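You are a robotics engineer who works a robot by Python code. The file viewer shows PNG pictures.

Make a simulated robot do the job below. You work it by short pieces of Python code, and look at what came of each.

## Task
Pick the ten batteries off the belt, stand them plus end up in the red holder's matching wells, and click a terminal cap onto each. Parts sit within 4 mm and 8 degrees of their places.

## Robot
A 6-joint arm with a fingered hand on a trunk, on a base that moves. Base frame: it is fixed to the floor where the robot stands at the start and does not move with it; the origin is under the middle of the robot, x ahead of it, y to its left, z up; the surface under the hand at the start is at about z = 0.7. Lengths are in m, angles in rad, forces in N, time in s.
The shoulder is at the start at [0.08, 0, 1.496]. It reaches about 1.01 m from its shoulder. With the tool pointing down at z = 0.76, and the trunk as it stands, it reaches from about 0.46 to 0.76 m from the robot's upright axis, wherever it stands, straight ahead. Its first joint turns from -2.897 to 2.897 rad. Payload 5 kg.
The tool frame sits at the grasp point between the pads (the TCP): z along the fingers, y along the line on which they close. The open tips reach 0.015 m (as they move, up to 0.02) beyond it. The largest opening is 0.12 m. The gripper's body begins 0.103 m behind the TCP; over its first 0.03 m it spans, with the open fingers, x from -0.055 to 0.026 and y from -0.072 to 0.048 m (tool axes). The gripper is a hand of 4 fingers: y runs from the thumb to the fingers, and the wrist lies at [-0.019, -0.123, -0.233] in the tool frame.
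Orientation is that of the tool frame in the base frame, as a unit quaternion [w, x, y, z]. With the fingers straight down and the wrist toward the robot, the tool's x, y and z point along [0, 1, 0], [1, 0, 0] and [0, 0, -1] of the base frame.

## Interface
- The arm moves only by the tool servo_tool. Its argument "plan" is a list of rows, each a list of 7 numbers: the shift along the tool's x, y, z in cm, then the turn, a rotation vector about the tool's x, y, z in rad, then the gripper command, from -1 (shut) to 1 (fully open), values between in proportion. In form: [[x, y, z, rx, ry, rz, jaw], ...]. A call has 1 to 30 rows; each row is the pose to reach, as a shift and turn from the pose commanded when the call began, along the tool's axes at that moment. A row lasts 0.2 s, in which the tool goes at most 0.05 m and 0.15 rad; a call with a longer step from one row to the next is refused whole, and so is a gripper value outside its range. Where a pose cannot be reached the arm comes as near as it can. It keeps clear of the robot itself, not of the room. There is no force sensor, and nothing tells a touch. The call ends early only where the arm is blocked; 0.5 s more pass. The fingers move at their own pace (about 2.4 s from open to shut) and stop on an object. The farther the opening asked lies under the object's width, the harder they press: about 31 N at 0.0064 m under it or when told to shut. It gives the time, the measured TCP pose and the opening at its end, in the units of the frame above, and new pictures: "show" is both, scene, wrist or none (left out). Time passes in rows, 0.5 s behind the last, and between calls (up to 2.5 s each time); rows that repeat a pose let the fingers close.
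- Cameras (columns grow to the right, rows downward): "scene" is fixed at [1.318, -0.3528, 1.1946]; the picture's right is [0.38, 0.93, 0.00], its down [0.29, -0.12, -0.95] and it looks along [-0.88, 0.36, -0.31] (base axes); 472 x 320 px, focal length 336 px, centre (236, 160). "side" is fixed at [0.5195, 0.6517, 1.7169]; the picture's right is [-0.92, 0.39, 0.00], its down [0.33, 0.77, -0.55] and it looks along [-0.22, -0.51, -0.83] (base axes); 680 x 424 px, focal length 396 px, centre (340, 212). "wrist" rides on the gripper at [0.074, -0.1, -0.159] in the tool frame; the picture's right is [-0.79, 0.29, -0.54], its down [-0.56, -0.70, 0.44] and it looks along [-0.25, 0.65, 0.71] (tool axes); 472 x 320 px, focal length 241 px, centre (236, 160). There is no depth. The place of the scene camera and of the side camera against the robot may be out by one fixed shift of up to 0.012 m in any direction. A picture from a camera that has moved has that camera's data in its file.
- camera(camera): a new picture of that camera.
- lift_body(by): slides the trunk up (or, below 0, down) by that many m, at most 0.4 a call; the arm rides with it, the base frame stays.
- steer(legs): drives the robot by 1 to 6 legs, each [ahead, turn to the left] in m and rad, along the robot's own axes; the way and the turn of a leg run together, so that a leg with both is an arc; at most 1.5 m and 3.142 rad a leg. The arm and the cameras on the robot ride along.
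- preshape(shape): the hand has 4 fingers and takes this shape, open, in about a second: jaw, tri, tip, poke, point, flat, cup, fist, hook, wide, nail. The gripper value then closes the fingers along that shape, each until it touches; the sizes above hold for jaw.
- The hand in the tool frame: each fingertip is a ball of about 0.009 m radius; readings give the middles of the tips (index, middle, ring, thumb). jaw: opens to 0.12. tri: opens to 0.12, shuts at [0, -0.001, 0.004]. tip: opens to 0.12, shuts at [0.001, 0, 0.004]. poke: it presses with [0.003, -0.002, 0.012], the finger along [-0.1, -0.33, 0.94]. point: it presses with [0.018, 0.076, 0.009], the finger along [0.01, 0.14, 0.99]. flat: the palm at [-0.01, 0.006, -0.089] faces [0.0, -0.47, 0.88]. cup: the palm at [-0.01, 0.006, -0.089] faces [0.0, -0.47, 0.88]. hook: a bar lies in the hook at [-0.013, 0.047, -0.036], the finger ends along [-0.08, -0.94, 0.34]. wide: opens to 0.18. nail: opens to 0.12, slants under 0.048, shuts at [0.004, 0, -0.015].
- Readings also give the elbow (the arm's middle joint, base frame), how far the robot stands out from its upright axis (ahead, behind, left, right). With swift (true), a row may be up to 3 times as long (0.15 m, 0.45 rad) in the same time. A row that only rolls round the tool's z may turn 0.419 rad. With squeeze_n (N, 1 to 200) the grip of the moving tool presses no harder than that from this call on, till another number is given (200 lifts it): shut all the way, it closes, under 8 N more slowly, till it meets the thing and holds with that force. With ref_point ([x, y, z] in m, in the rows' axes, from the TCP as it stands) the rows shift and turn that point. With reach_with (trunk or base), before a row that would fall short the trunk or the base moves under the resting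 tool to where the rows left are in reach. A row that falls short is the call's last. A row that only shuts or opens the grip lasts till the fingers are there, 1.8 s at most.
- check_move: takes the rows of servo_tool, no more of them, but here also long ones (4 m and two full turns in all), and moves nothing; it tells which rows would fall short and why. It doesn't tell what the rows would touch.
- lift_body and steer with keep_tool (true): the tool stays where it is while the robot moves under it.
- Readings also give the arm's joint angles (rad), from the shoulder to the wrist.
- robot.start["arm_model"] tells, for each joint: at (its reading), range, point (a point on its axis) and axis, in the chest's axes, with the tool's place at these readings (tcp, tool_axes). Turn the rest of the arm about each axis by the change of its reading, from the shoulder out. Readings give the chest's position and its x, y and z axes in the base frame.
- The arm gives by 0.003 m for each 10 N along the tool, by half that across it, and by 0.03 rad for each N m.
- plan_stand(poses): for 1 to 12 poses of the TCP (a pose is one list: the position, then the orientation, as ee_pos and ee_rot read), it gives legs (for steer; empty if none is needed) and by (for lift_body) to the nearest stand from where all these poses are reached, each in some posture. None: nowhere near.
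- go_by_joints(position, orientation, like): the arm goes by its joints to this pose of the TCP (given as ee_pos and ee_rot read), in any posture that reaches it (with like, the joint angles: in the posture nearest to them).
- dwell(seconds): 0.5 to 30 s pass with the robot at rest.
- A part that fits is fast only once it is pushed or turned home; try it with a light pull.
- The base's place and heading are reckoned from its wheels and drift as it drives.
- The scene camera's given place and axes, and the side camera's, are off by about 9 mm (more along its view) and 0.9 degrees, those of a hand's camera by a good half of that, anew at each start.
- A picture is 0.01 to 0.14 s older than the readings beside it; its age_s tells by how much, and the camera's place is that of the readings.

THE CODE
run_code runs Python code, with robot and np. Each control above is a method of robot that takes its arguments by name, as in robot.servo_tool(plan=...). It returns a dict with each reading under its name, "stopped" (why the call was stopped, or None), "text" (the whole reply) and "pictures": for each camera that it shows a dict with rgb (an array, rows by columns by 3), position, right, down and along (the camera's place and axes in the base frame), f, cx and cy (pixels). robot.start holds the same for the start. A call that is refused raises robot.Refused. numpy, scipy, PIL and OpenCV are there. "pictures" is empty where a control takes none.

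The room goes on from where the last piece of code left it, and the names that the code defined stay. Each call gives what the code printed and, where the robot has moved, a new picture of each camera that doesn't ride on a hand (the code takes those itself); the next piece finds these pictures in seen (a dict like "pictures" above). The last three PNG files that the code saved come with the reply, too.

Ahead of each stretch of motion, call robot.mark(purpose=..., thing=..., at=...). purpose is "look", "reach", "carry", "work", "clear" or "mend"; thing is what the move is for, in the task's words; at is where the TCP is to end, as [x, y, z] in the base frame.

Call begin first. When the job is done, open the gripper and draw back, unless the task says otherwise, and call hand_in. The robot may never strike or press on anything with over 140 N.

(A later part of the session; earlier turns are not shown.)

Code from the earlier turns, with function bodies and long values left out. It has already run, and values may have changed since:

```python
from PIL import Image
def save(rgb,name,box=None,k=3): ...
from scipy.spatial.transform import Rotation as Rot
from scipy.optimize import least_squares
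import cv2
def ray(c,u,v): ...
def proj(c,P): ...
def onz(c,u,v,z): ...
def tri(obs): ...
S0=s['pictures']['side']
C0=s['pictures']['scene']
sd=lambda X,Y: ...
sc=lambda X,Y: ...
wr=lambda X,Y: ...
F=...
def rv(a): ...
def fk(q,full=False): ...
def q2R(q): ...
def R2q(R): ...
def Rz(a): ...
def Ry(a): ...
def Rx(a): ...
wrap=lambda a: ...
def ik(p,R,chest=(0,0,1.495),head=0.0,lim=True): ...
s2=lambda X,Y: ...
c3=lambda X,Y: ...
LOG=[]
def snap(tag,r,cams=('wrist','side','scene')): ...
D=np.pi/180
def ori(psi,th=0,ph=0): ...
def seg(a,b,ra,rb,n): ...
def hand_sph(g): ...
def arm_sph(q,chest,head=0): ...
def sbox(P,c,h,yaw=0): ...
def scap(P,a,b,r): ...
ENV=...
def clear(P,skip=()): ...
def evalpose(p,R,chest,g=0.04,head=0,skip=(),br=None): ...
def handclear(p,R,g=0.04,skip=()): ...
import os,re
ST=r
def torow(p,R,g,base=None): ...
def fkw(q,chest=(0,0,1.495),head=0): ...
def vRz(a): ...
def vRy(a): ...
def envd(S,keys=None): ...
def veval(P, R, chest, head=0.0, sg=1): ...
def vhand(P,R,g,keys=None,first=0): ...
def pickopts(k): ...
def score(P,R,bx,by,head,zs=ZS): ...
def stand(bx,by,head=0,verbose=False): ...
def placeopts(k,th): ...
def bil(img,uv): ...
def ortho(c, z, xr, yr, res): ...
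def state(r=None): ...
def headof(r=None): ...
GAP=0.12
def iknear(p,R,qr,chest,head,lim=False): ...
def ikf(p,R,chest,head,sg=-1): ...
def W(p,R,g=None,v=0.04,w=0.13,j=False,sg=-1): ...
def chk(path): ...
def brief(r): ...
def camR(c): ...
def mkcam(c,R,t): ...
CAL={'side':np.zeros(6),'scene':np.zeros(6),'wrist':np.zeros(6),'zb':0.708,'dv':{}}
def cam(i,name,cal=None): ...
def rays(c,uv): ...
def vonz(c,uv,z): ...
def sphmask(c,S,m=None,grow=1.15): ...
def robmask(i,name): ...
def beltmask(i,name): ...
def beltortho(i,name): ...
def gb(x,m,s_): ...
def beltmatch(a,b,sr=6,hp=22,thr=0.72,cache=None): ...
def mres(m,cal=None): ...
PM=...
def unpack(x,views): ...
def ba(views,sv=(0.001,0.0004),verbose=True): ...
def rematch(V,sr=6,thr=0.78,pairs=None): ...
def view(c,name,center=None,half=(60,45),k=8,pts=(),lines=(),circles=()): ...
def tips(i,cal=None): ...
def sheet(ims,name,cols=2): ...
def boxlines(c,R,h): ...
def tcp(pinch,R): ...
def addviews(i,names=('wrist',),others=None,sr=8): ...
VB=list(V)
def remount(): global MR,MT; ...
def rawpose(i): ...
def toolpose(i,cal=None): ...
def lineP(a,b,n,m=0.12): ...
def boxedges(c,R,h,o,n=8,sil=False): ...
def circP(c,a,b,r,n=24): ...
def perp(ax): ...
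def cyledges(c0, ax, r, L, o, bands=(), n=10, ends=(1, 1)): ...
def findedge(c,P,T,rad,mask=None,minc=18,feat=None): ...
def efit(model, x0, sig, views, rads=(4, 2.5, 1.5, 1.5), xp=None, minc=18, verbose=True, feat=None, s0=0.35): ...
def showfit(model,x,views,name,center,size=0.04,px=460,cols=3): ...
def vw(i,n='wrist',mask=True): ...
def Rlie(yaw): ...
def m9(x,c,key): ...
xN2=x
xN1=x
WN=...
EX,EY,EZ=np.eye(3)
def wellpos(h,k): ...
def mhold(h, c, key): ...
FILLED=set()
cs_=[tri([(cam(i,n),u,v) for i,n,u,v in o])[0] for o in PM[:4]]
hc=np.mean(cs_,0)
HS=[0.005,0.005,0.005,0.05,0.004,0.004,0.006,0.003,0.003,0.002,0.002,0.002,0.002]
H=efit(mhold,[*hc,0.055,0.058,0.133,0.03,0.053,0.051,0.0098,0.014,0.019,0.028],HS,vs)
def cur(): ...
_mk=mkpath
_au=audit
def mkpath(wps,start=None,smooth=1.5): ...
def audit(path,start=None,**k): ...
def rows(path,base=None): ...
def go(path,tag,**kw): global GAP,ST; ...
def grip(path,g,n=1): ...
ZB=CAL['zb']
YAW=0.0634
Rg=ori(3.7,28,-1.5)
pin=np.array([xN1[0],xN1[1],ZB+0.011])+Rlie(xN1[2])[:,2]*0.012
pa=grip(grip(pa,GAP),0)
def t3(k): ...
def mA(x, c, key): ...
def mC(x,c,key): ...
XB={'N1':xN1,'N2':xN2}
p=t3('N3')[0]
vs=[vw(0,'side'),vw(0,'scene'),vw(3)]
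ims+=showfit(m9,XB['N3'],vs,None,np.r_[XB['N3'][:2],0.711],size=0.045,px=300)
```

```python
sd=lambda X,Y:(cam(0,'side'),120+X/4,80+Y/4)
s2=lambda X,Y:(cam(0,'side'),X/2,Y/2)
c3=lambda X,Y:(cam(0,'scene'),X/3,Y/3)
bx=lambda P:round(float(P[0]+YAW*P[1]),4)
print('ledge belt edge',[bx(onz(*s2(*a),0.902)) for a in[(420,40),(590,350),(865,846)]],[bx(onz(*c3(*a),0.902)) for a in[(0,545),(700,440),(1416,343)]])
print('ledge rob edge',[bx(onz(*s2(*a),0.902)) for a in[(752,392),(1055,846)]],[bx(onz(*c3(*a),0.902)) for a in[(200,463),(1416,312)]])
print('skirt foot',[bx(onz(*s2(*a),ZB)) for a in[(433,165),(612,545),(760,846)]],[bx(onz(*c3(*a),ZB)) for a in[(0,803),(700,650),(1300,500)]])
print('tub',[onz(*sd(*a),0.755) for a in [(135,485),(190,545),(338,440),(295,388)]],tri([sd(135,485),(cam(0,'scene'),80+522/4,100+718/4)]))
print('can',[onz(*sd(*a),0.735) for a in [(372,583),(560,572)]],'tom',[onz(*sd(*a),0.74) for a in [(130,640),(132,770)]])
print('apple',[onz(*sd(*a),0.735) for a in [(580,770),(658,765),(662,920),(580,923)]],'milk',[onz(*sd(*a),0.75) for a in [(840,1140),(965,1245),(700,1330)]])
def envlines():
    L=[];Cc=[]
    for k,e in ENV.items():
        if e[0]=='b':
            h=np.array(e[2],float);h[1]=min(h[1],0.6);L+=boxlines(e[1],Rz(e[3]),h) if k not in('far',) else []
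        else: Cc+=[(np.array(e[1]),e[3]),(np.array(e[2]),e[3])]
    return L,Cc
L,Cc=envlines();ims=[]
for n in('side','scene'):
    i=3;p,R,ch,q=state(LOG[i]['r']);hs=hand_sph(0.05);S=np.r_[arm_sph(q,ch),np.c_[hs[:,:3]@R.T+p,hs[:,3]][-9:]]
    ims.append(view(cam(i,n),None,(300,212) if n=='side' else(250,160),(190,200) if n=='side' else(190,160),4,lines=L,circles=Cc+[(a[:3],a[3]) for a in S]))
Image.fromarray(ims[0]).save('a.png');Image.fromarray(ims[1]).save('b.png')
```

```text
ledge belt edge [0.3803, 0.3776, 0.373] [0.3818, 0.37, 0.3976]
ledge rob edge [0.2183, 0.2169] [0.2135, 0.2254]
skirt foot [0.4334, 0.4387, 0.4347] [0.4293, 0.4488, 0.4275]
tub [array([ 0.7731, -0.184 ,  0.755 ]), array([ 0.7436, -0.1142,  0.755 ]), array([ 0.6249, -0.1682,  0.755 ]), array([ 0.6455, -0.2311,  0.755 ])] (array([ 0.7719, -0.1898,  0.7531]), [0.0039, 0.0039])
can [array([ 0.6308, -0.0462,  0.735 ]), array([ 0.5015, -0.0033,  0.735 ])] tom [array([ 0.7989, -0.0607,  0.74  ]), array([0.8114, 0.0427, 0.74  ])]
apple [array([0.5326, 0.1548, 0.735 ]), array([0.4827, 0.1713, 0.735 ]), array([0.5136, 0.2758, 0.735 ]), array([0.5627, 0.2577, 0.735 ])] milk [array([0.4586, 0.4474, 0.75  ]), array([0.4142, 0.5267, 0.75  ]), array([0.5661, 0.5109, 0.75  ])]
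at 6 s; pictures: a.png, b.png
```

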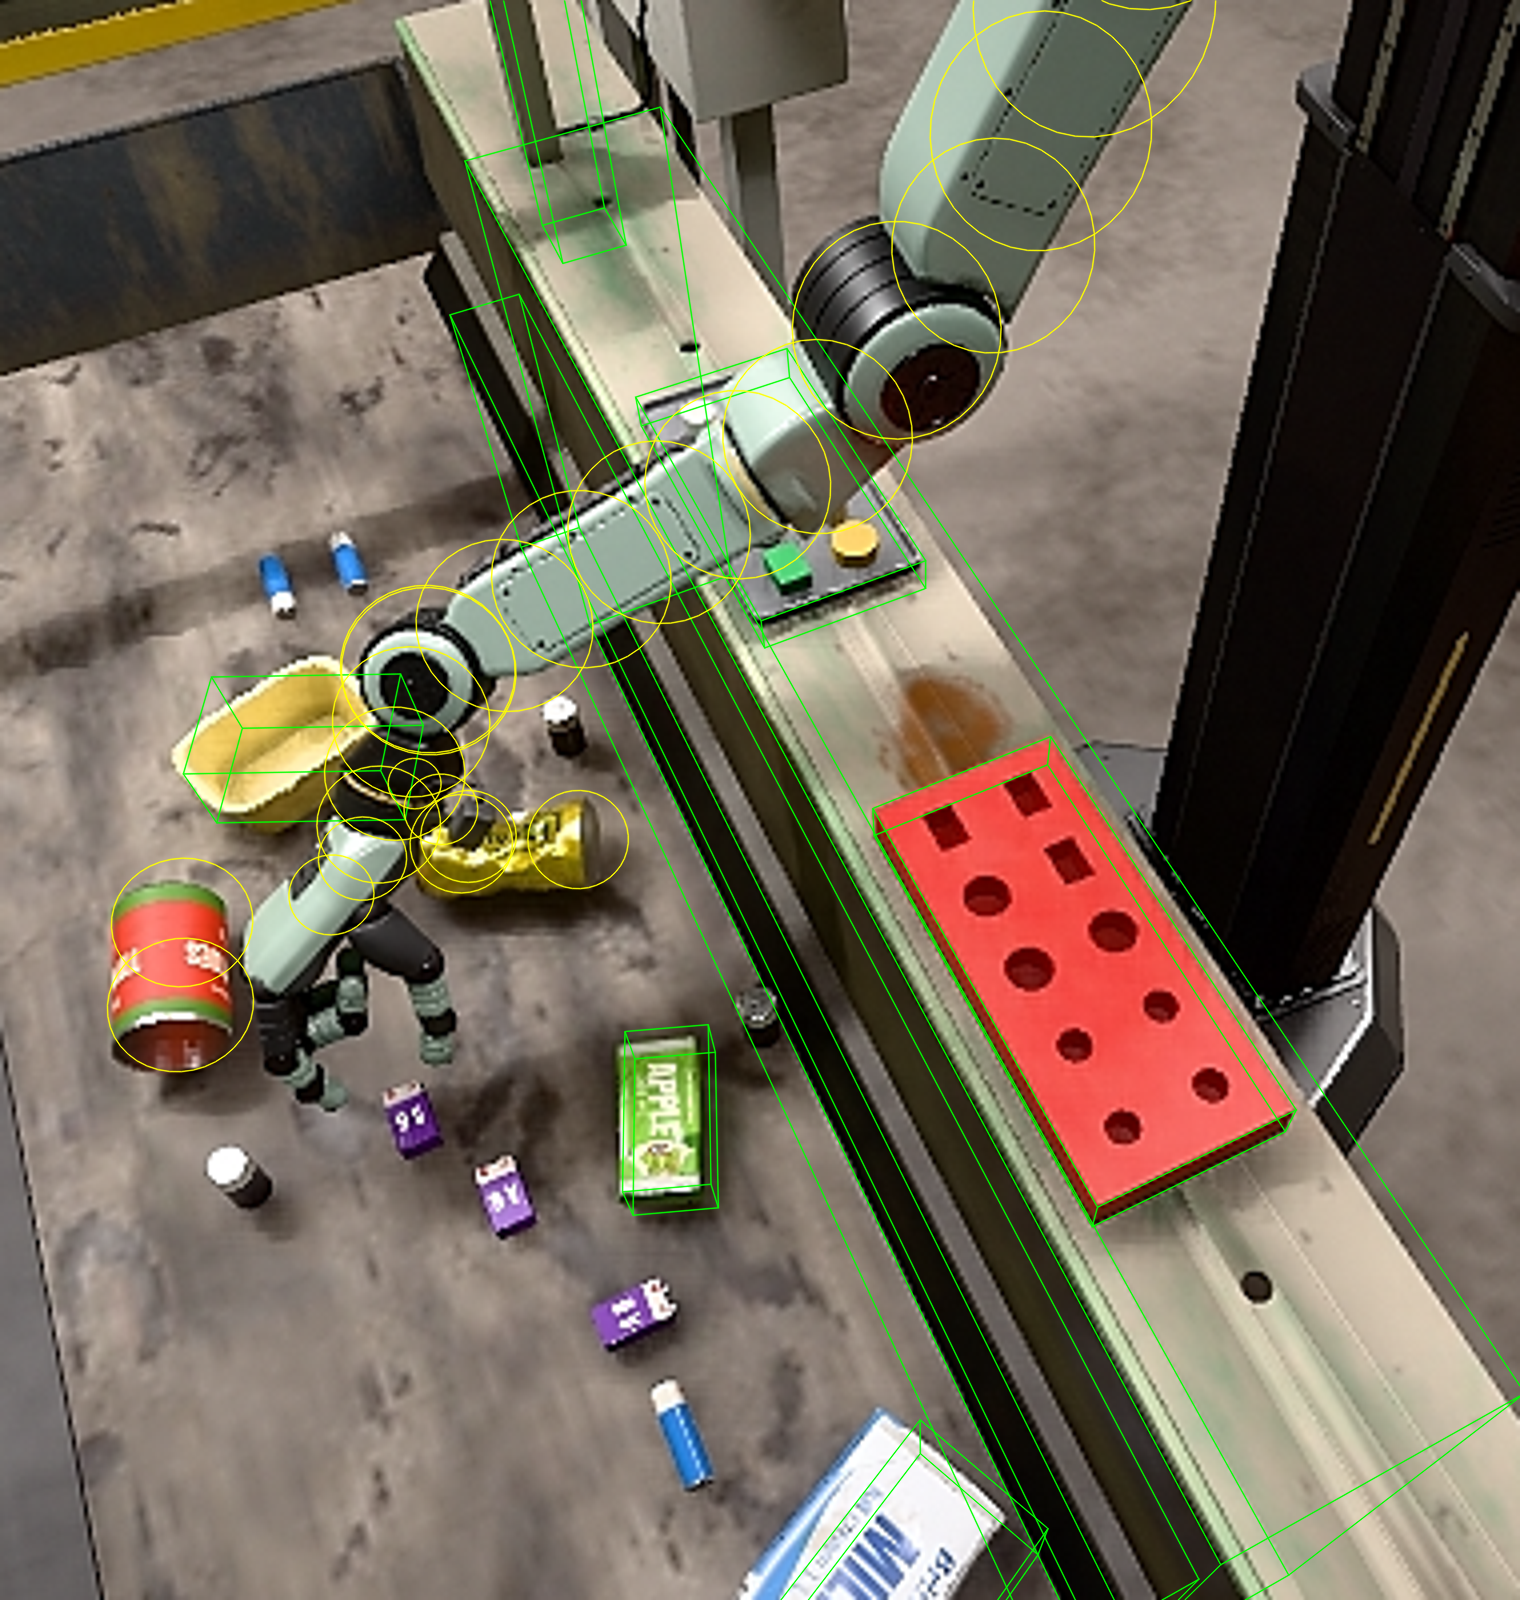

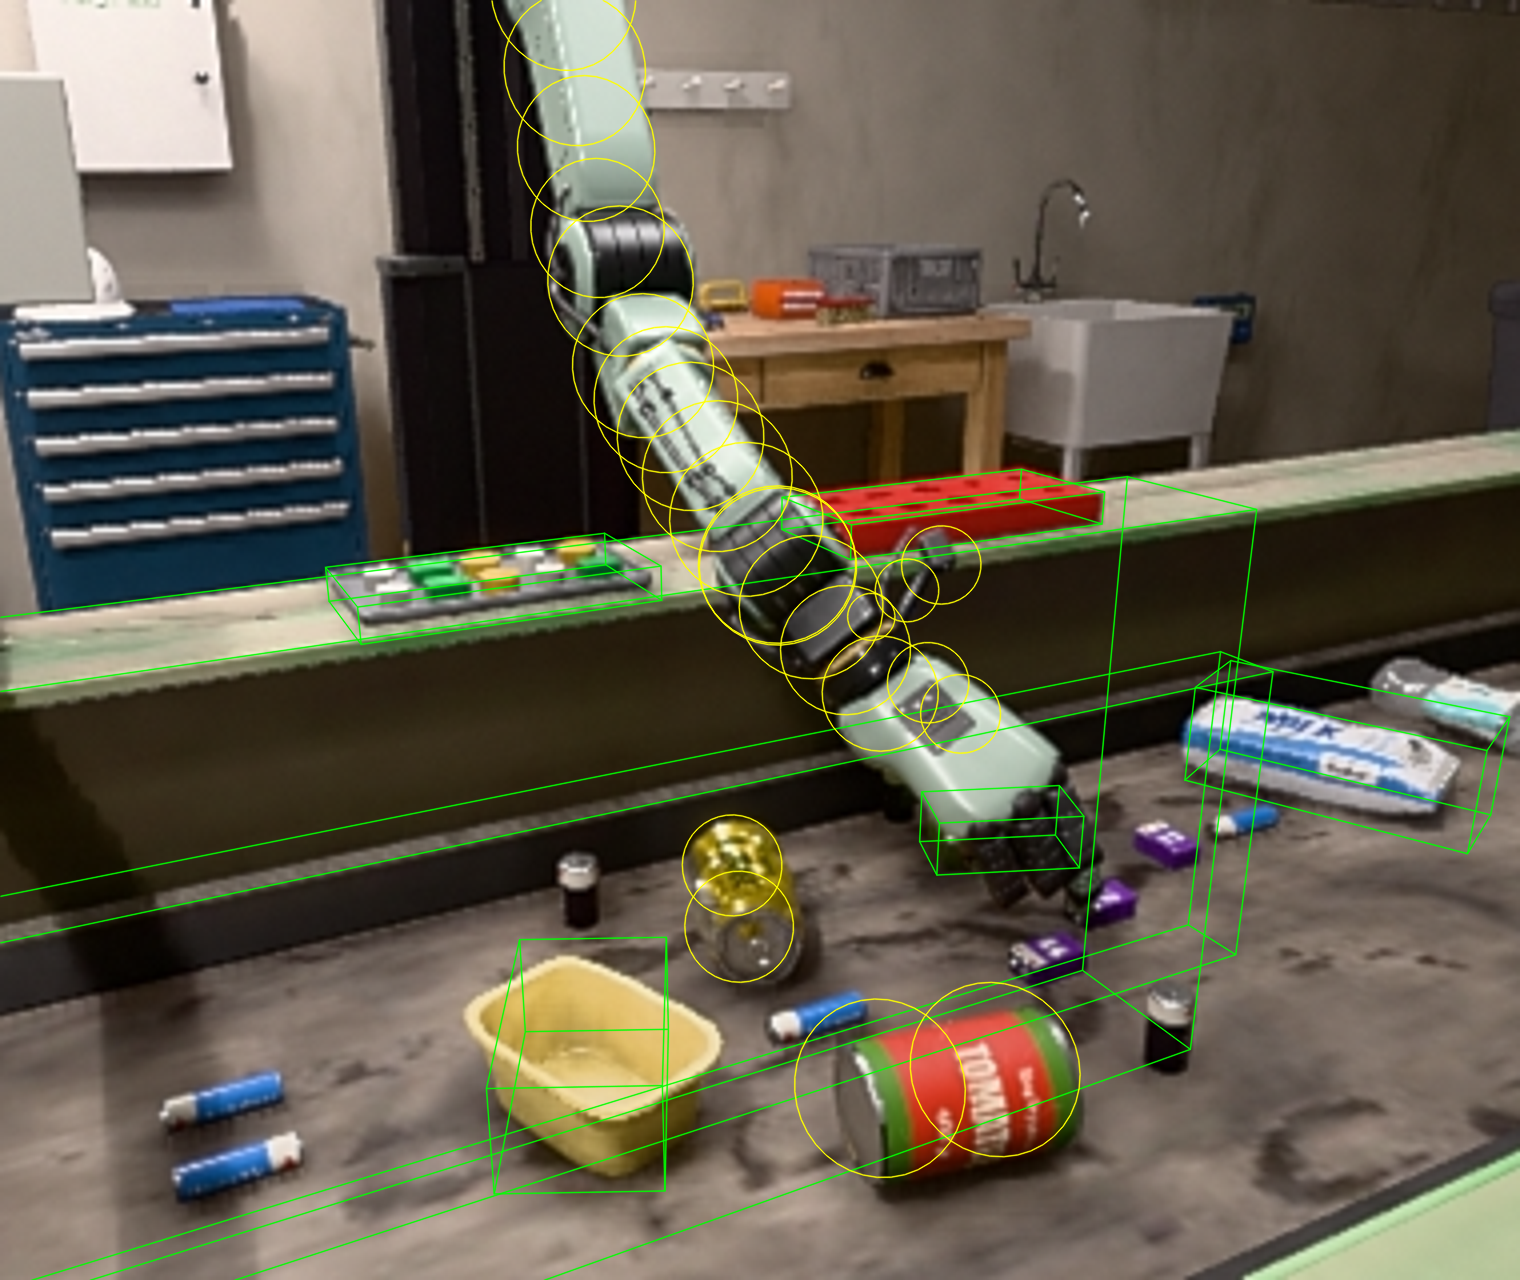

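```python
ENV.update({'ledge':('b',[0.2975,0,0.6],[0.083,2,0.303],YAW),'skirt':('b',[0.40,0,0.6],[0.035,2,0.15],YAW),'post':('b',[0.345,-0.70,1.3],[0.03,0.04,0.5],YAW),
'tub':('b',[0.697,-0.175,0.728],[0.07,0.046,0.03],0.39),'can':('c',[0.605,-0.038,0.735],[0.525,-0.011,0.735],0.036),'tom':('c',[0.80,-0.045,0.74],[0.808,0.02,0.74],0.045),'apple':('b',[0.523,0.215,0.72],[0.028,0.056,0.02],-0.3)})
def arm_sph(q,chest,head=0):
    p,R,pts,axs=fk(q,True);Hh=Rz(head);pts=pts@Hh.T+np.array(chest)
    sh,el,fo,wrs=pts[1],pts[2],pts[3],pts[4];fa=(wrs-fo)/np.linalg.norm(wrs-fo)
    ua=Rz(head-q[0])@Ry(-q[1])@np.array([0,0,-1.])
    return np.array(seg(sh+ua*0.15,sh+ua*0.35,0.06,0.052,4)+[np.r_[el,0.058]]+seg(fo-fa*0.04,fo,0.052,0.05,2)+seg(fo+fa*0.04,wrs,0.046,0.046,6))
def pinchpt(k,off=None):
    x=XB[k]
    if k[0]=='C': return np.array([x[0],x[1],ZB+0.038])
    b=np.array([np.cos(x[2]),np.sin(x[2]),0]);return np.array([x[0],x[1],ZB+(0.011 if k[0]=='N' else 0.0098)])+b*(off if off is not None else 0.012 if k[0]=='N' else 0.009)
def table(k,opts,zs=np.arange(1.34,1.561,0.02),ch0=(0,0),head=0):
    for psi,th in opts:
        R=ori(psi,th);p=tcp(pinchpt(k),R);row=[]
        for z in zs:
            ch=np.array([*ch0,z]);q=ikf(p,R,ch,head)
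            if q is None or q[2]<0.25: continue
            ca=min(clear(arm_sph(q,ch,head)).values())
            if ca>0.005: row.append(f'{z:.2f}:c{ca*1000:.0f},q6={-q[4]:.2f},q5={q[3]:.1f},q7={q[5]:.1f}')
        print(k,(psi,th),handclear(p,R,0.04)[:2],' | '.join(row[:1]+row[1:][-2:]))
table('N1',[(4,t) for t in(15,22,28)]);table('N2',[(4,t) for t in(15,22,28)]);table('N3',[(95,-30),(95,-40),(-85,10),(-85,20),(-85,30)])
table('A3',[(4,t) for t in(10,20,28)]);table('A4',[(3,t) for t in(0,10,20,30,40)]);table('A1',[(4,-t) for t in(30,40)]);table('A2',[(2,t) for t in(0,10,20)])
table('C1',[(-90,-15),(-60,-30),(60,15),(90,15)]);table('C2',[(-86,0),(-86,-10),(94,15),(94,20)]);table('C3',[(15,0),(0,-15),(45,-15),(30,-30)])
```

```text
N1 (4, 15) ('tom', np.float64(0.055)) 1.40:c8,q6=0.79,q5=0.3,q7=-0.0 | 1.48:c66,q6=0.49,q5=0.4,q7=-0.2 | 1.50:c85,q6=0.38,q5=0.5,q7=-0.3
N1 (4, 22) ('tom', np.float64(0.049)) 1.42:c13,q6=0.72,q5=0.5,q7=-0.2 | 1.48:c64,q6=0.50,q5=0.7,q7=-0.5 | 1.50:c94,q6=0.37,q5=1.1,q7=-0.9
N1 (4, 28) ('tom', np.float64(0.042)) 1.42:c9,q6=0.72,q5=0.7,q7=-0.3 | 1.46:c44,q6=0.59,q5=0.9,q7=-0.5 | 1.48:c70,q6=0.51,q5=1.0,q7=-0.7
N2 (4, 15) ('apple', np.float64(0.045)) 1.42:c13,q6=0.73,q5=0.1,q7=0.2 | 1.50:c52,q6=0.42,q5=0.2,q7=0.1 | 1.52:c66,q6=0.30,q5=0.3,q7=0.0
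N2 (4, 22) ('apple', np.float64(0.045)) 1.42:c7,q6=0.69,q5=0.3,q7=0.1 | 1.50:c47,q6=0.39,q5=0.6,q7=-0.2 | 1.52:c63,q6=0.29,q5=0.8,q7=-0.5
N2 (4, 28) ('apple', np.float64(0.045)) 1.44:c11,q6=0.61,q5=0.6,q7=-0.1 | 1.48:c31,q6=0.48,q5=0.8,q7=-0.3 | 1.50:c44,q6=0.40,q5=0.9,q7=-0.5
N3 (95, -30) ('apple', np.float64(0.018)) 1.48:c10,q6=0.62,q5=0.8,q7=-1.9 | 1.50:c19,q6=0.56,q5=0.9,q7=-2.0 | 1.52:c31,q6=0.50,q5=1.1,q7=-2.2
N3 (95, -40) ('ledge', np.float64(0.012)) 
N3 (-85, 10) ('apple', np.float64(0.01)) 1.36:c22,q6=1.65,q5=-0.6,q7=2.4 | 1.38:c46,q6=1.55,q5=-0.6,q7=2.5
N3 (-85, 20) ('apple', np.float64(0.001)) 1.40:c21,q6=1.47,q5=-0.7,q7=2.6
N3 (-85, 30) ('apple', np.float64(-0.006)) 
A3 (4, 10) ('can', np.float64(0.0)) 1.42:c17,q6=0.82,q5=0.4,q7=-0.4 | 1.48:c65,q6=0.60,q5=0.6,q7=-0.6 | 1.50:c85,q6=0.49,q5=0.7,q7=-0.8
A3 (4, 20) ('can', np.float64(0.001)) 1.42:c19,q6=0.86,q5=0.7,q7=-0.6 | 1.46:c55,q6=0.72,q5=0.8,q7=-0.7 | 1.48:c80,q6=0.62,q5=0.9,q7=-0.9
A3 (4, 28) ('can', np.float64(0.002)) 1.40:c8,q6=0.95,q5=0.8,q7=-0.6 | 1.42:c25,q6=0.89,q5=0.8,q7=-0.7 | 1.44:c45,q6=0.82,q5=0.9,q7=-0.8
A4 (3, 0) ('ledge', np.float64(0.055)) 1.42:c7,q6=0.91,q5=-0.5,q7=1.0 | 1.46:c27,q6=0.75,q5=-0.6,q7=1.1 | 1.48:c42,q6=0.65,q5=-0.7,q7=1.2
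A4 (3, 10) ('ledge', np.float64(0.052)) 1.46:c14,q6=0.64,q5=-0.5,q7=1.0 | 1.48:c25,q6=0.55,q5=-0.5,q7=1.1 | 1.50:c40,q6=0.42,q5=-0.7,q7=1.3
A4 (3, 20) ('ledge', np.float64(0.047)) 1.48:c11,q6=0.40,q5=-0.3,q7=1.0 | 1.50:c26,q6=0.28,q5=-0.4,q7=1.1
A4 (3, 30) ('ledge', np.float64(0.043)) 1.50:c16,q6=0.09,q5=0.4,q7=0.4
A4 (3, 40) ('apple', np.float64(0.03)) 
A1 (4, -30) ('tub', np.float64(0.055)) 1.40:c18,q6=0.49,q5=-0.0,q7=-0.8 | 1.42:c36,q6=0.39,q5=-0.0,q7=-0.8 | 1.44:c57,q6=0.27,q5=-0.0,q7=-0.8
A1 (4, -40) ('tub', np.float64(0.034)) 1.42:c23,q6=0.29,q5=-0.5,q7=-0.3 | 1.44:c46,q6=0.18,q5=-0.9,q7=0.1
A2 (2, 0) ('ledge', np.float64(0.054)) 1.36:c14,q6=1.01,q5=0.5,q7=-1.0 | 1.40:c38,q6=0.86,q5=0.6,q7=-1.1 | 1.42:c48,q6=0.75,q5=0.7,q7=-1.2
A2 (2, 10) ('ledge', np.float64(0.05)) 1.34:c20,q6=1.11,q5=0.7,q7=-1.0 | 1.36:c31,q6=1.03,q5=0.7,q7=-1.1
A2 (2, 20) ('ledge', np.float64(0.045)) 
C1 (-90, -15) ('can', np.float64(0.042)) 1.42:c18,q6=1.74,q5=-0.7,q7=1.4 | 1.54:c91,q6=1.38,q5=-0.7,q7=1.7 | 1.56:c106,q6=1.27,q5=-0.7,q7=1.8
C1 (-60, -30) ('skirt', np.float64(0.033)) 1.42:c14,q6=1.61,q5=-0.8,q7=1.0 | 1.54:c79,q6=1.28,q5=-0.8,q7=1.3 | 1.56:c93,q6=1.15,q5=-0.9,q7=1.5
C1 (60, 15) ('ledge', np.float64(0.008)) 1.40:c11,q6=1.75,q5=0.6,q7=-1.5 | 1.50:c62,q6=1.42,q5=0.6,q7=-1.7 | 1.52:c72,q6=1.29,q5=0.7,q7=-1.8
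C1 (90, 15) ('can', np.float64(0.03)) 1.38:c17,q6=1.96,q5=0.5,q7=-1.9 | 1.44:c72,q6=1.74,q5=0.5,q7=-2.0 | 1.46:c94,q6=1.64,q5=0.5,q7=-2.0
C2 (-86, 0) ('skirt', np.float64(0.005)) 1.44:c7,q6=1.87,q5=-0.5,q7=2.2 | 1.54:c30,q6=1.56,q5=-0.5,q7=2.3 | 1.56:c33,q6=1.47,q5=-0.5,q7=2.4
C2 (-86, -10) ('skirt', np.float64(0.005)) 1.42:c8,q6=1.99,q5=-0.5,q7=2.0 | 1.54:c56,q6=1.56,q5=-0.4,q7=2.2 | 1.56:c67,q6=1.39,q5=-0.4,q7=2.3
C2 (94, 15) ('skirt', np.float64(0.005)) 1.40:c7,q6=1.74,q5=0.7,q7=-1.4 | 1.54:c85,q6=1.33,q5=0.7,q7=-1.7 | 1.56:c97,q6=1.21,q5=0.7,q7=-1.8
C2 (94, 20) ('skirt', np.float64(0.005)) 1.40:c11,q6=1.78,q5=0.7,q7=-1.3 | 1.52:c86,q6=1.41,q5=0.7,q7=-1.6 | 1.54:c105,q6=1.27,q5=0.7,q7=-1.8
C3 (15, 0) ('tom', np.float64(0.056)) 1.34:c37,q6=0.90,q5=0.1,q7=-0.1 | 1.40:c102,q6=0.65,q5=0.1,q7=-0.2 | 1.42:c139,q6=0.52,q5=0.1,q7=-0.2
C3 (0, -15) ('tom', np.float64(0.069)) 1.34:c49,q6=0.96,q5=-0.5,q7=0.4 | 1.38:c90,q6=0.81,q5=-0.6,q7=0.5 | 1.40:c124,q6=0.70,q5=-0.6,q7=0.6
C3 (45, -15) ('tom', np.float64(0.064)) 1.34:c32,q6=0.89,q5=0.2,q7=-0.8 | 1.40:c97,q6=0.66,q5=0.3,q7=-0.9 | 1.42:c130,q6=0.54,q5=0.4,q7=-1.0
C3 (30, -30) ('tom', np.float64(0.071)) 1.34:c13,q6=0.79,q5=-0.4,q7=-0.2 | 1.40:c73,q6=0.58,q5=-0.5,q7=-0.1 | 1.42:c97,q6=0.49,q5=-0.6,q7=0.0
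at 6 s; pictures: none, as the robot has not moved
```

```python
def lift(by,tag,**k):
    global ST
    r=robot.lift_body(by=by,**k);ST=r;d=snap(tag,r);print('#',len(LOG)-1,end=' ');brief(r);return d
def refine_belt(i,others=None,sr=6,verbose=True):
    cache={};ms=[]
    for v in others or VB:
        if v[0]==i and v[1]=='wrist': continue
        m=beltmatch(v,(i,'wrist'),sr=sr,thr=0.78,cache=cache)
        if m: ms.append(m)
    if not ms: print('no belt matches');return
    pri=np.array([0.001]*3+[0.0005]*3)
    def f(e):
        cal=dict(CAL);cal['dv']={**CAL['dv'],i:e};out=[e/pri]
        for m in ms:
            r_=np.einsum('nij,nj->ni',m['W'],mres(m,cal));n2=(r_**2).sum(1,keepdims=True)+1e-9;out.append((r_*np.sqrt(np.log1p(n2)/n2)).ravel()/np.sqrt(len(ms)))
        return np.concatenate(out)
    so=least_squares(f,np.zeros(6),x_scale=pri);CAL['dv'][i]=so.x
    if verbose: print('  belt refine',i,sum(len(m['ua']) for m in ms),(so.x*1000).round(2))
    return ms
d=lift(-0.025,'N1c');ms=refine_belt(len(LOG)-1)
pa=mkpath([W(tcp(pin+[0,0,0.01],Rg),Rg,v=0.016),W(tcp(pin,Rg),Rg,v=0.008)],smooth=1)
audit(pa);pa=grip(grip(pa,GAP),0)
def tipsheet(i,cen,name='a.png'):
    t=tips(i);sheet([view(cam(i,n),None,cen,hf,k,circles=[(a,0.009) for a in t]) for n,hf,k in(('wrist',(50,50),6),('side',(25,25),12),('scene',(25,25),12))],name,3)
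if chk(pa):
    d=go(pa,'N1grip',squeeze_n=20);tipsheet(len(LOG)-1,pin)
```

```text
# 4 t 6.5 pos [0.6803, 0.1338, 0.7492] gap 0.0498 tips [-0.0005, 0.0327, 0.0045] [-0.0003, -0.0342, 0.0034] q [0.005, 0.377, 0.0, 0.808, 0.764, -0.651, -0.405] chest [0.0001, -0.0002, 1.473] stopped None
  belt refine 4 385 [ 0.26  0.3  -0.5   0.25  0.21 -0.2 ]
rows 4 q end [ 0.01  0.45  0.57  0.99 -0.52 -0.67] lim margin [2.85 1.54 0.53 1.87 1.38 2.33] min|q6| 0.52 max dq [0.   0.03 0.09 0.09 0.06 0.11]
  close: {}
  check: every row is in reach
# 5 t 9.7 pos [0.6788, 0.1304, 0.717] gap 0.0226 tips [0.0017, 0.0199, 0.0049] [-0.0006, -0.0206, 0.0031] q [0.009, 0.438, 0.0, 0.592, 0.97, -0.531, -0.651] chest [-0.0001, -0.0003, 1.471] stopped None
  err mm [-0.7 -0.6 -0.3] deg [-0.18 -0.08 -0.01]
at 10 s; pictures: scene, side, a.png
```

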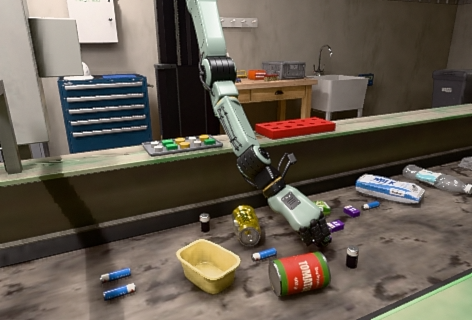

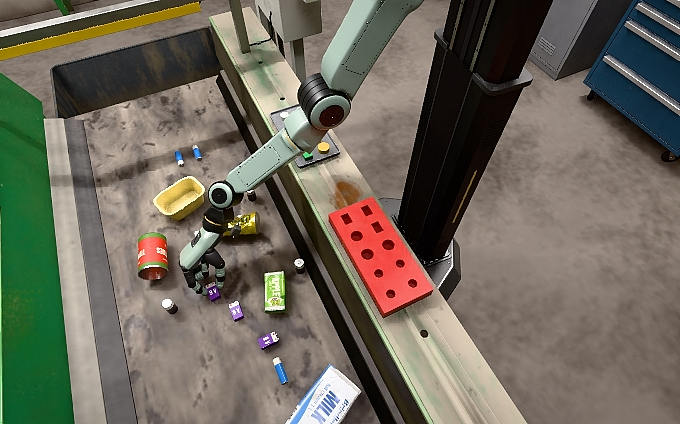

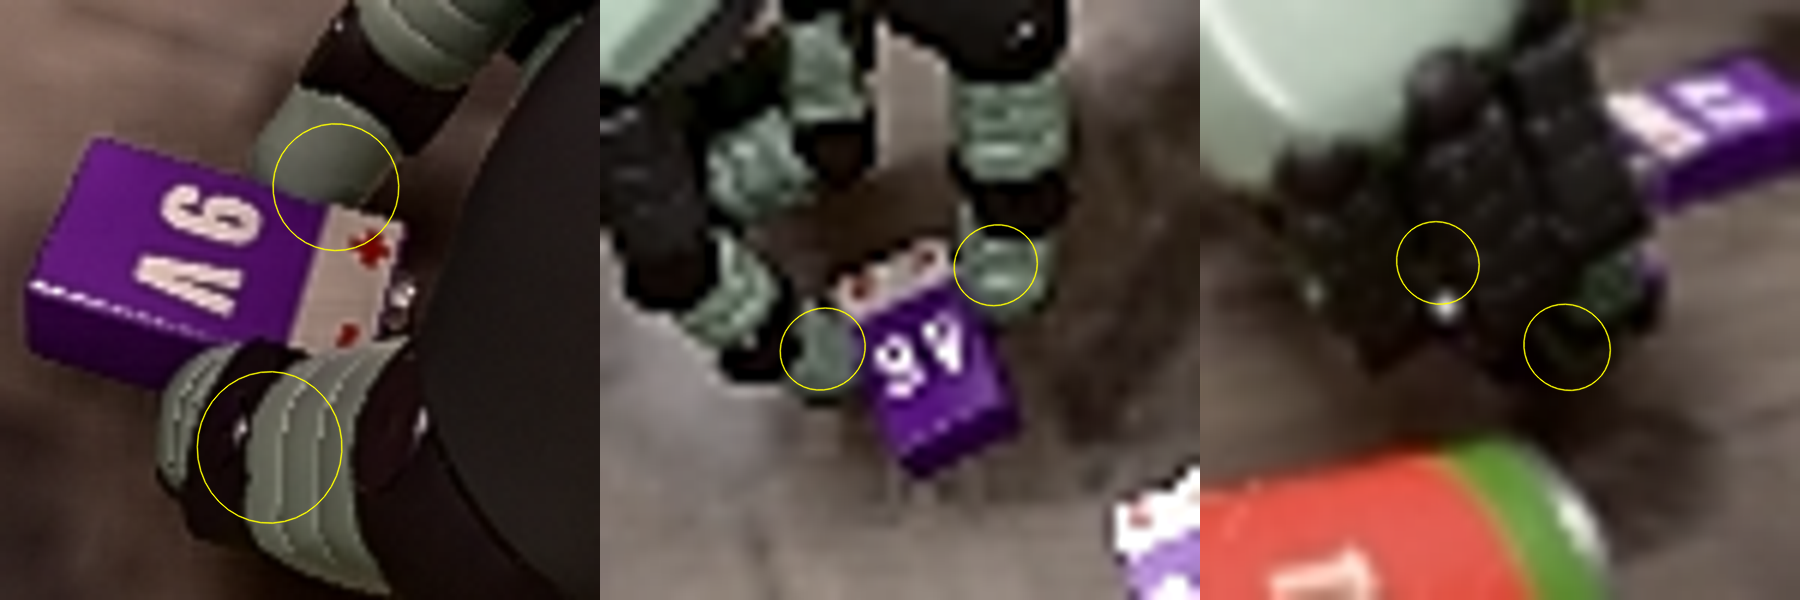

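```python
ms=refine_belt(5)
DIM9=np.array([0.025,0.017,0.0442])
def mhand9(x,c,key):
    p,R=toolpose(key);return boxedges(p+R@x[:3],R@rv(x[3:6])@B0,DIM9/2,c['position'])
p5,R5=toolpose(5);B0=R5.T@Rlie(xN1[2]);c0=R5.T@(np.r_[xN1[:2],ZB+0.0085]-p5);print(c0)
def fingermask(i,grow=0.0):
    c=cam(i,'wrist');p,R=toolpose(i);f=np.array(LOG[i]['r']['fingertips']);h=-f[3,1]
    S=np.array(seg(f[3]+[0.001,0,0],[0.003,-0.022-0.42*(h-0.009),-0.055],0.0105+grow,0.0125+grow,8)+seg(f[0]+[0.001,0,-0.002],[0.004,0.036+0.45*(h-0.009),-0.04],0.008+grow,0.011+grow,6))
    m=sphmask(c,np.c_[S[:,:3]@R.T+p,S[:,3]],grow=1.0);cv2.fillPoly(m,[PALM2],255);return m
PALM2=(np.array([(900,270),(960,215),(1416,260),(1416,960),(1280,960),(1130,670),(880,860),(745,830),(755,690),(790,570),(820,490),(790,380)])/3).astype(np.int32)
def vh(i): return (cam(i,'wrist'),fingermask(i),i)
vs=[vh(5)]
xh=efit(mhand9,np.r_[c0,0,0,0],[0.002,0.002,0.002,0.05,0.05,0.05],vs)
showfit(mhand9,xh,vs,'a.png',p5+R5@c0,px=800)
def placepose(wpos,Bt,ct,L,yaw,h):
    # battery frame z up, x along yaw; bottom centre h above wpos
    Rb=Rz(yaw);R=Rb@Bt.T;return wpos+[0,0,h+L/2]-R@ct,R
Bt=rv(xh[3:6])@B0;ct=xh[:3]
def heldS(Bt,ct,L,r): return np.array(seg(ct-Bt[:,2]*(L/2-r*0.8),ct+Bt[:,2]*(L/2-r*0.8),r,r,4))
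pp,Rp=placepose(wellpos(H,'n1'),Bt,ct,DIM9[2],H[3]+np.pi/2,0.07)
p,R,ch,q=cur()
pa=mkpath([W(p+[0,0,0.03],R,v=0.02),W(p+[-0.03,0,0.2],ori(12,15)),W(pp+[0.06,0,0.045],Rz(-0.25)@Rp@Ry(0.2),j=True),W(pp,Rp,v=0.03)])
Q,_=audit(pa,held=heldS(Bt,ct,DIM9[2],0.013));chk(pa);print(Q.round(2));print(np.array([a[0] for a in pa]).round(3))
```

```text
belt refine 5 328 [-0.2   0.89  0.13  0.09  0.33 -0.48]
[ 0.0103 -0.0004  0.0115]
fit [ 0.011  -0.0015  0.0104  0.0008  0.0072 -0.0464] 
 +- [0.0002 0.0004 0.0008 0.0121 0.0211 0.0127] 
 n,med [(31, 0.08)]
rows 23 q end [-0.94 -0.83  2.49 -0.33 -0.47 -0.88] lim margin [ 1.92  0.33 -0.05  1.95  0.79  2.07] min|q6| 0.47 max dq [0.06 0.12 0.21 0.15 0.22 0.15]
  close: {}
  check: would fall short: row 16, 17, 18, 19, 20, 21, 22, 23 (row 16: the arm would meet the robot's body; short by 0.006 m and 0.017 rad; no clear posture reaches the last pose from here; it does with the base 0.1 m ahead and 0.0 to the left; it does with the tool turned by [-0.122, 0.0, -0.227] rad about 
[[ 0.01  0.44  0.59  0.97 -0.53 -0.65]
 [ 0.01  0.42  0.65  0.91 -0.55 -0.59]
 [ 0.01  0.36  0.8   0.8  -0.62 -0.45]
 [-0.    0.3   1.01  0.65 -0.73 -0.3 ]
 [-0.01  0.26  1.21  0.52 -0.86 -0.19]
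 [-0.03  0.23  1.38  0.43 -0.99 -0.13]
 [-0.05  0.22  1.52  0.36 -1.12 -0.09]
 [-0.07  0.21  1.63  0.31 -1.21 -0.09]
 [-0.12  0.16  1.71  0.27 -1.21 -0.15]
 [-0.18  0.1   1.79  0.24 -1.2  -0.21]
 [-0.23  0.04  1.86  0.2  -1.19 -0.27]
 [-0.29 -0.01  1.94  0.16 -1.17 -0.34]
 [-0.35 -0.07  2.02  0.12 -1.16 -0.4 ]
 [-0.4  -0.13  2.1   0.08 -1.14 -0.46]
 [-0.46 -0.19  2.18  0.04 -1.13 -0.53]
 [-0.52 -0.25  2.26  0.   -1.12 -0.59]
 [-0.57 -0.31  2.34 -0.04 -1.1  -0.66]
 [-0.63 -0.37  2.42 -0.08 -1.09 -0.73]
 [-0.69 -0.43  2.5  -0.12 -1.07 -0.79]
 [-0.75 -0.49  2.58 -0.16 -1.05 -0.86]
 [-0.81 -0.59  2.61 -0.19 -0.94 -0.91]
 [-0.86 -0.71  2.57 -0.22 -0.72 -0.93]
 [-0.92 -0.8   2.51 -0.29 -0.53 -0.91]
 [-0.94 -0.83  2.49 -0.33 -0.47 -0.88]]
[[0.679 0.13  0.723]
 [0.678 0.13  0.741]
 [0.674 0.13  0.772]
 [0.668 0.13  0.809]
 [0.661 0.13  0.847]
 [0.654 0.13  0.885]
 [0.643 0.135 0.911]
 [0.624 0.15  0.916]
 [0.601 0.165 0.918]
 [0.578 0.177 0.922]
 [0.555 0.188 0.929]
 [0.531 0.196 0.937]
 [0.508 0.203 0.948]
 [0.485 0.207 0.962]
 [0.463 0.209 0.978]
 [0.441 0.209 0.996]
 [0.42  0.208 1.017]
 [0.4   0.205 1.041]
 [0.38  0.2   1.066]
 [0.36  0.197 1.074]
 [0.337 0.197 1.06 ]
 [0.317 0.197 1.045]
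 [0.309 0.197 1.039]]
at 10 s; pictures: scene, side
```

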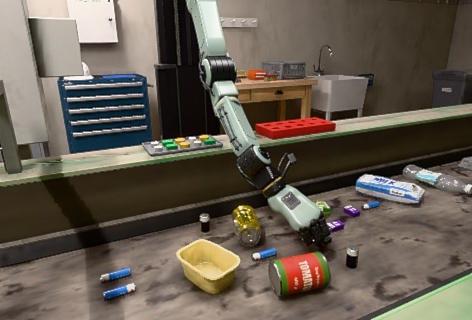

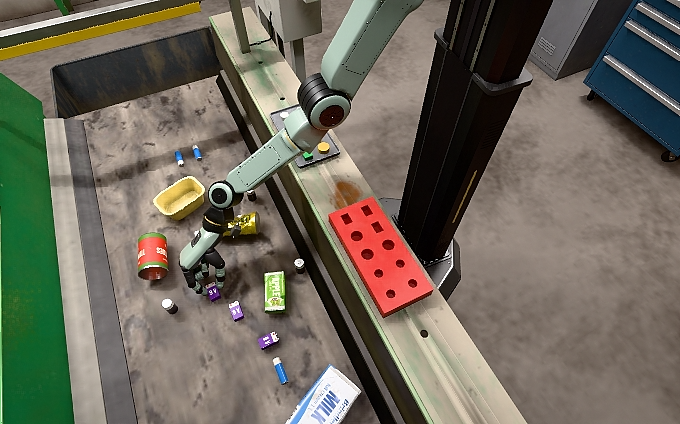

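```python
p,R,ch,qs=cur()
def probe(qa,qb,via=None,n=20):
    via=np.array([qa[0],0.4,1.7,0,-1.2,0]) if via is None else via
    Q=[qs+(via-qs)*t for t in np.linspace(0,1,7)[1:]]+[via+(qa-via)*t for t in np.linspace(0,1,5)[1:]]+[qa+(qb-qa)*t for t in np.linspace(0,1,n+1)[1:]]
    t=robot.check_move(plan=[torow(*fkw(q,ch),-1,(p,R)) for q in Q])['text'].split('\n')[0]
    m=re.search(r'row (\d+)',t);return (Q[int(m.group(1))-1].round(3),t[t.find('('):][:70]) if m else t
for q2,q4 in((-0.45,2.0),(-0.6,2.1),(-0.75,2.3),(-0.9,2.45)):
    print(q2,probe(np.array([-1.4,q2,q4,0,-0.8,0]),np.array([-0.8,q2,q4,0,-0.8,0])))
    print(q2,probe(np.array([-1.4,q2,q4,0,-0.8,0]),np.array([-2.2,q2,q4,0,-0.8,0])))
for q1 in(0,-0.3,-0.6,-0.8):
    print(q1,probe(np.array([q1,-0.1,1.8,0,-0.8,0]),np.array([q1,-0.5,2.0,0,-0.8,0])))
```

```text
-0.45 (array([-1.01, -0.45,  2.  ,  0.  , -0.8 ,  0.  ]), "(row 23: the arm would meet the robot's body; short by 0.004 m and 0.0")
-0.45 (array([-2.08, -0.45,  2.  ,  0.  , -0.8 ,  0.  ]), "(row 27: the arm would meet the robot's body; short by 0.013 m and 0.0")
-0.6 (array([-1.01, -0.6 ,  2.1 ,  0.  , -0.8 ,  0.  ]), "(row 23: the arm would meet the robot's body; short by 0.003 m and 0.0")
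-0.6 (array([-1.8, -0.6,  2.1,  0. , -0.8,  0. ]), "(row 20: the arm would meet the robot's body; short by 0.006 m and 0.0")
-0.75 (array([-0.98, -0.75,  2.3 ,  0.  , -0.8 ,  0.  ]), "(row 24: the arm would meet the robot's body; short by 0.004 m and 0.0")
-0.75 (array([-1.92, -0.75,  2.3 ,  0.  , -0.8 ,  0.  ]), "(row 23: the arm would meet the robot's body; short by 0.005 m and 0.0")
-0.9 (array([-0.95, -0.9 ,  2.45,  0.  , -0.8 ,  0.  ]), "(row 25: the arm would meet the robot's body; short by 0.007 m and 0.0")
-0.9 (array([-2.2 , -0.9 ,  2.45,  0.  , -0.8 ,  0.  ]), "(row 30: the arm would meet the robot's body; short by 0.011 m and 0.0")
0 (array([ 0.  , -0.32,  1.91,  0.  , -0.8 ,  0.  ]), "(row 21: the arm would meet the robot's body; short by 0.01 m and 0.01")
-0.3 (array([-0.3, -0.3,  1.9,  0. , -0.8,  0. ]), "(row 20: the arm would meet the robot's body; short by 0.01 m and 0.01")
-0.6 (array([-0.6, -0.3,  1.9,  0. , -0.8,  0. ]), "(row 20: the arm would meet the robot's body; short by 0.005 m and 0.0")
-0.8 (array([-0.8 , -0.34,  1.92,  0.  , -0.8 ,  0.  ]), "(row 22: the arm would meet the robot's body; short by 0.007 m and 0.0")
at 10 s; pictures: scene, side
```

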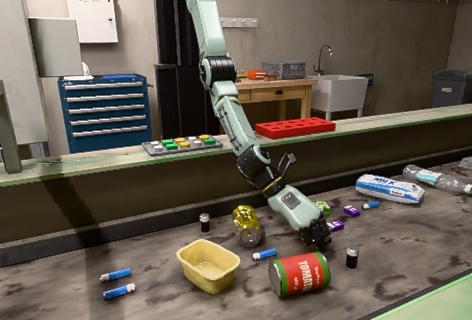

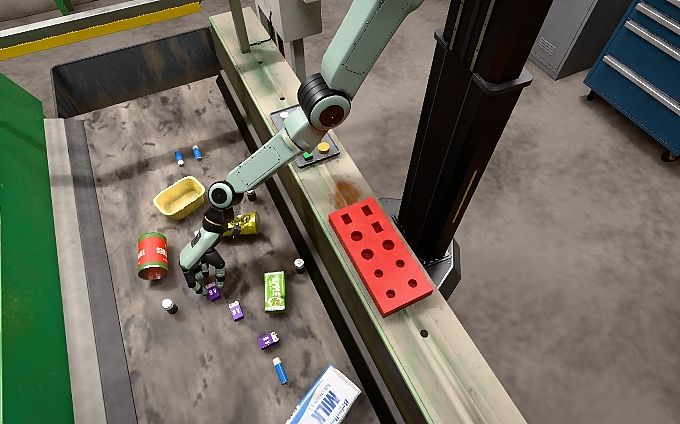

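```python
def trunkok(q): # margin in rad, from the probes
    return max(q[1]+0.27,abs(q[0])-1.05)
for wn in('n1','n2','n3'):
    for th in(-50,-62,-68,-72,-78):
        Rr=ori(93.6,th);pw=tcp(wellpos(H,wn)+[0,0,0.011],Rr);qa=ikf(pw+[0,0,0.06],Rr,ch,0);qb=ikf(pw,Rr,ch,0)
        t=probe(qa,qb,via=np.array([-1.25,0.0,2.0,0,-0.9,-0.8]),n=5)
        print(wn,th,qa.round(2),qb.round(2),t)
```

```text
n1 -50 [-0.73 -0.74  2.5   0.15 -0.74 -1.27] [-0.73 -0.73  2.32  0.18 -0.57 -1.32] (array([-0.857, -0.552,  2.376,  0.109, -0.781, -1.152]), "(row 9: the arm would meet the robot's body; short by 0.074 m and 0.08")
n1 -62 [-0.99 -0.8   2.4  -0.46 -0.46 -0.76] [-0.99 -0.78  2.22 -0.66 -0.33 -0.55] (array([-0.986, -0.805,  2.405, -0.461, -0.465, -0.76 ]), "(row 10: the arm would meet the robot's body; short by 0.005 m and 0.0")
n1 -68 [-1.13 -0.82  2.34 -0.95 -0.46 -0.32] [-1.13 -0.78  2.16 -1.24 -0.39  0.01] every row is in reach
n1 -72 [-1.23 -0.82  2.3  -1.22 -0.51 -0.07] [-1.23 -0.77  2.11 -1.48 -0.48  0.23] every row is in reach
n1 -78 [-1.35 -0.81  2.23 -1.5  -0.63  0.16] [-1.35 -0.76  2.03 -1.7  -0.63  0.41] every row is in reach
n2 -50 [-1.27 -0.84  2.53 -0.54 -0.77 -0.46] [-1.27 -0.83  2.35 -0.65 -0.64 -0.32] every row is in reach
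n2 -62 [-1.78 -0.85  2.41 -1.13 -1.06  0.09] [-1.78 -0.81  2.23 -1.21 -1.    0.25] every row is in reach
n2 -68 [-1.98 -0.83  2.35 -1.27 -1.23  0.19] [-1.98 -0.79  2.16 -1.32 -1.19  0.34] every row is in reach
n2 -72 [-2.08 -0.81  2.3  -1.33 -1.33  0.22] [-2.08 -0.77  2.11 -1.37 -1.3   0.37] every row is in reach
n2 -78 [-2.19 -0.79  2.22 -1.42 -1.45  0.25] [-2.19 -0.74  2.03 -1.44 -1.43  0.39] every row is in reach
n3 -50 [-1.44 -0.68  2.48 -0.63 -0.96 -0.37] [-1.44 -0.69  2.31 -0.72 -0.82 -0.23] every row is in reach
n3 -62 [-1.71 -0.69  2.37 -1.05 -1.05 -0.07] [-1.71 -0.68  2.19 -1.14 -0.97  0.11] every row is in reach
n3 -68 [-1.82 -0.69  2.31 -1.21 -1.12  0.03] [-1.82 -0.66  2.12 -1.28 -1.07  0.2 ] every row is in reach
n3 -72 [-1.88 -0.68  2.26 -1.29 -1.17  0.07] [-1.88 -0.65  2.07 -1.36 -1.13  0.24] every row is in reach
n3 -78 [-1.95 -0.66  2.19 -1.41 -1.23  0.12] [-1.95 -0.63  1.99 -1.47 -1.21  0.28] every row is in reach
at 10 s; pictures: scene, side
```

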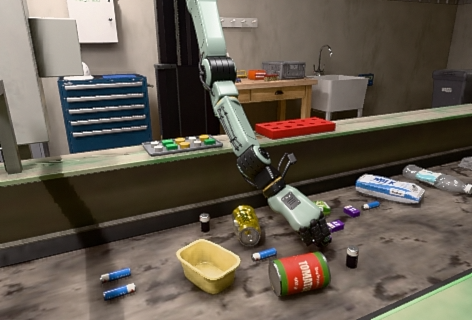

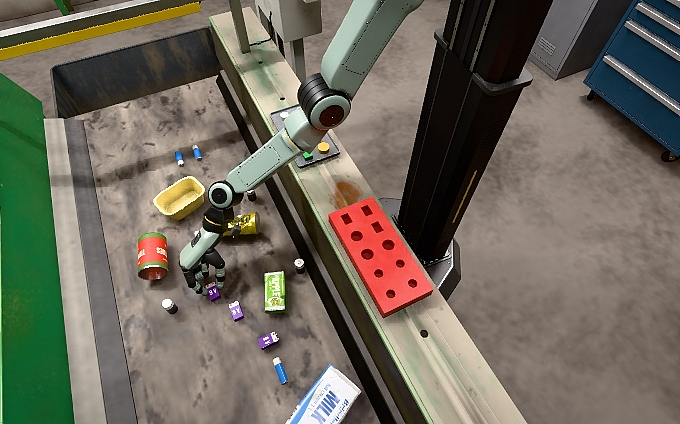

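```python
p5,R5=toolpose(5);cB=p5+R5@ct;RB=R5@Bt;yawB=np.arctan2(RB[1,2],RB[0,2]);print(cB,yawB/D)
PIN=np.array([0.0008,-0.0005,0.004])
Rg=ori(yawB/D+90+2,17,-1.5);pin=np.r_[cB[:2],ZB+0.0105]+Rlie(yawB)[:,2]*0.0135
p,R=cur()[:2];pg=tcp(pin,Rg)
mid=((p+pg)/2,R@rv(Rot.from_matrix(R.T@Rg).as_rotvec()/2),0.033)
pa=[(p,R,0.033),mid,(pg,Rg,0.033),(pg,Rg,0.033),(pg,Rg,0.0)]
GAP=0.0
pa+=mkpath([W(pg+[0,0,0.02],Rg,v=0.015),W(pg+[-0.02,0.02,0.13],Rg,v=0.035)],start=(pg,Rg,*cur()[2:]))
audit(pa)
if chk(pa):
    robot.mark(purpose='reach',thing='9 V battery',at=[float(a) for a in pg])
    d=go(pa[:5],'N1grip2');i0=len(LOG)-1
    robot.mark(purpose='carry',thing='9 V battery',at=[0.313,0.196,0.945])
    if d['r']['finger_gap']>0.018: d=go(pa[5:],'N1lift')
    i=len(LOG)-1
    p5,R5=toolpose(i0);B0=R5.T@Rlie(yawB);c0=R5.T@(np.r_[cB[:2],ZB+0.0085]-p5);print(c0);ims=[]
    for k in(i0,i):
        vs=[vh(k)];xh=efit(mhand9,np.r_[c0,0,0,0],[0.002,0.002,0.002,0.1,0.1,0.05],vs);pk,Rk=toolpose(k)
        ims+=showfit(mhand9,xh,vs+[vw(k,'side',False),vw(k,'scene',False)],None,pk+Rk@c0,px=520)
    sheet(ims,'a.png',3)
```

```text
[0.6765 0.1447 0.7126] -83.94418331600993
rows 12 q end [-0.1   0.21  1.41  0.32 -0.96 -0.04] lim margin [2.76 1.37 0.56 1.89 1.04 2.35] min|q6| 0.53 max dq [0.03 0.04 0.16 0.19 0.1  0.13]
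  close: {}
  check: every row is in reach
# 6 t 12.9 pos [0.6784, 0.1305, 0.7175] gap 0.022 tips [0.0017, 0.0183, 0.0051] [0.0002, -0.0211, 0.0038] q [-0.054, 0.398, 0.0, 0.735, 0.593, -0.541, -0.412] chest [-0.0, -0.0003, 1.471] stopped None
  err mm [-0.3  0.8  0.3] deg [0.02 0.33 0.07]
# 7 t 14.7 pos [0.6571, 0.1472, 0.848] gap 0.022 tips [0.0017, 0.0183, 0.0051] [-0.0004, -0.0211, 0.0024] q [-0.096, 0.208, 0.0, 1.422, 0.318, -0.967, -0.04] chest [0.0001, -0.0002, 1.471] stopped None
  err mm [-1.6 -2.1  1.4] deg [-0.26 -0.18 -0.1 ]
[0.0122 0.0001 0.01  ]
fit [ 0.0128 -0.0023  0.009  -0.0331  0.011  -0.0257] 
 +- [0.0003 0.0006 0.001  0.0122 0.0197 0.0127] 
 n,med [(29, 0.17)]
fit [ 0.0129 -0.0017  0.0094 -0.0472 -0.0323 -0.0372] 
 +- [0.0002 0.0005 0.0009 0.0109 0.0184 0.012 ] 
 n,med [(30, 0.09)]
at 15 s; pictures: scene, side, a.png
```

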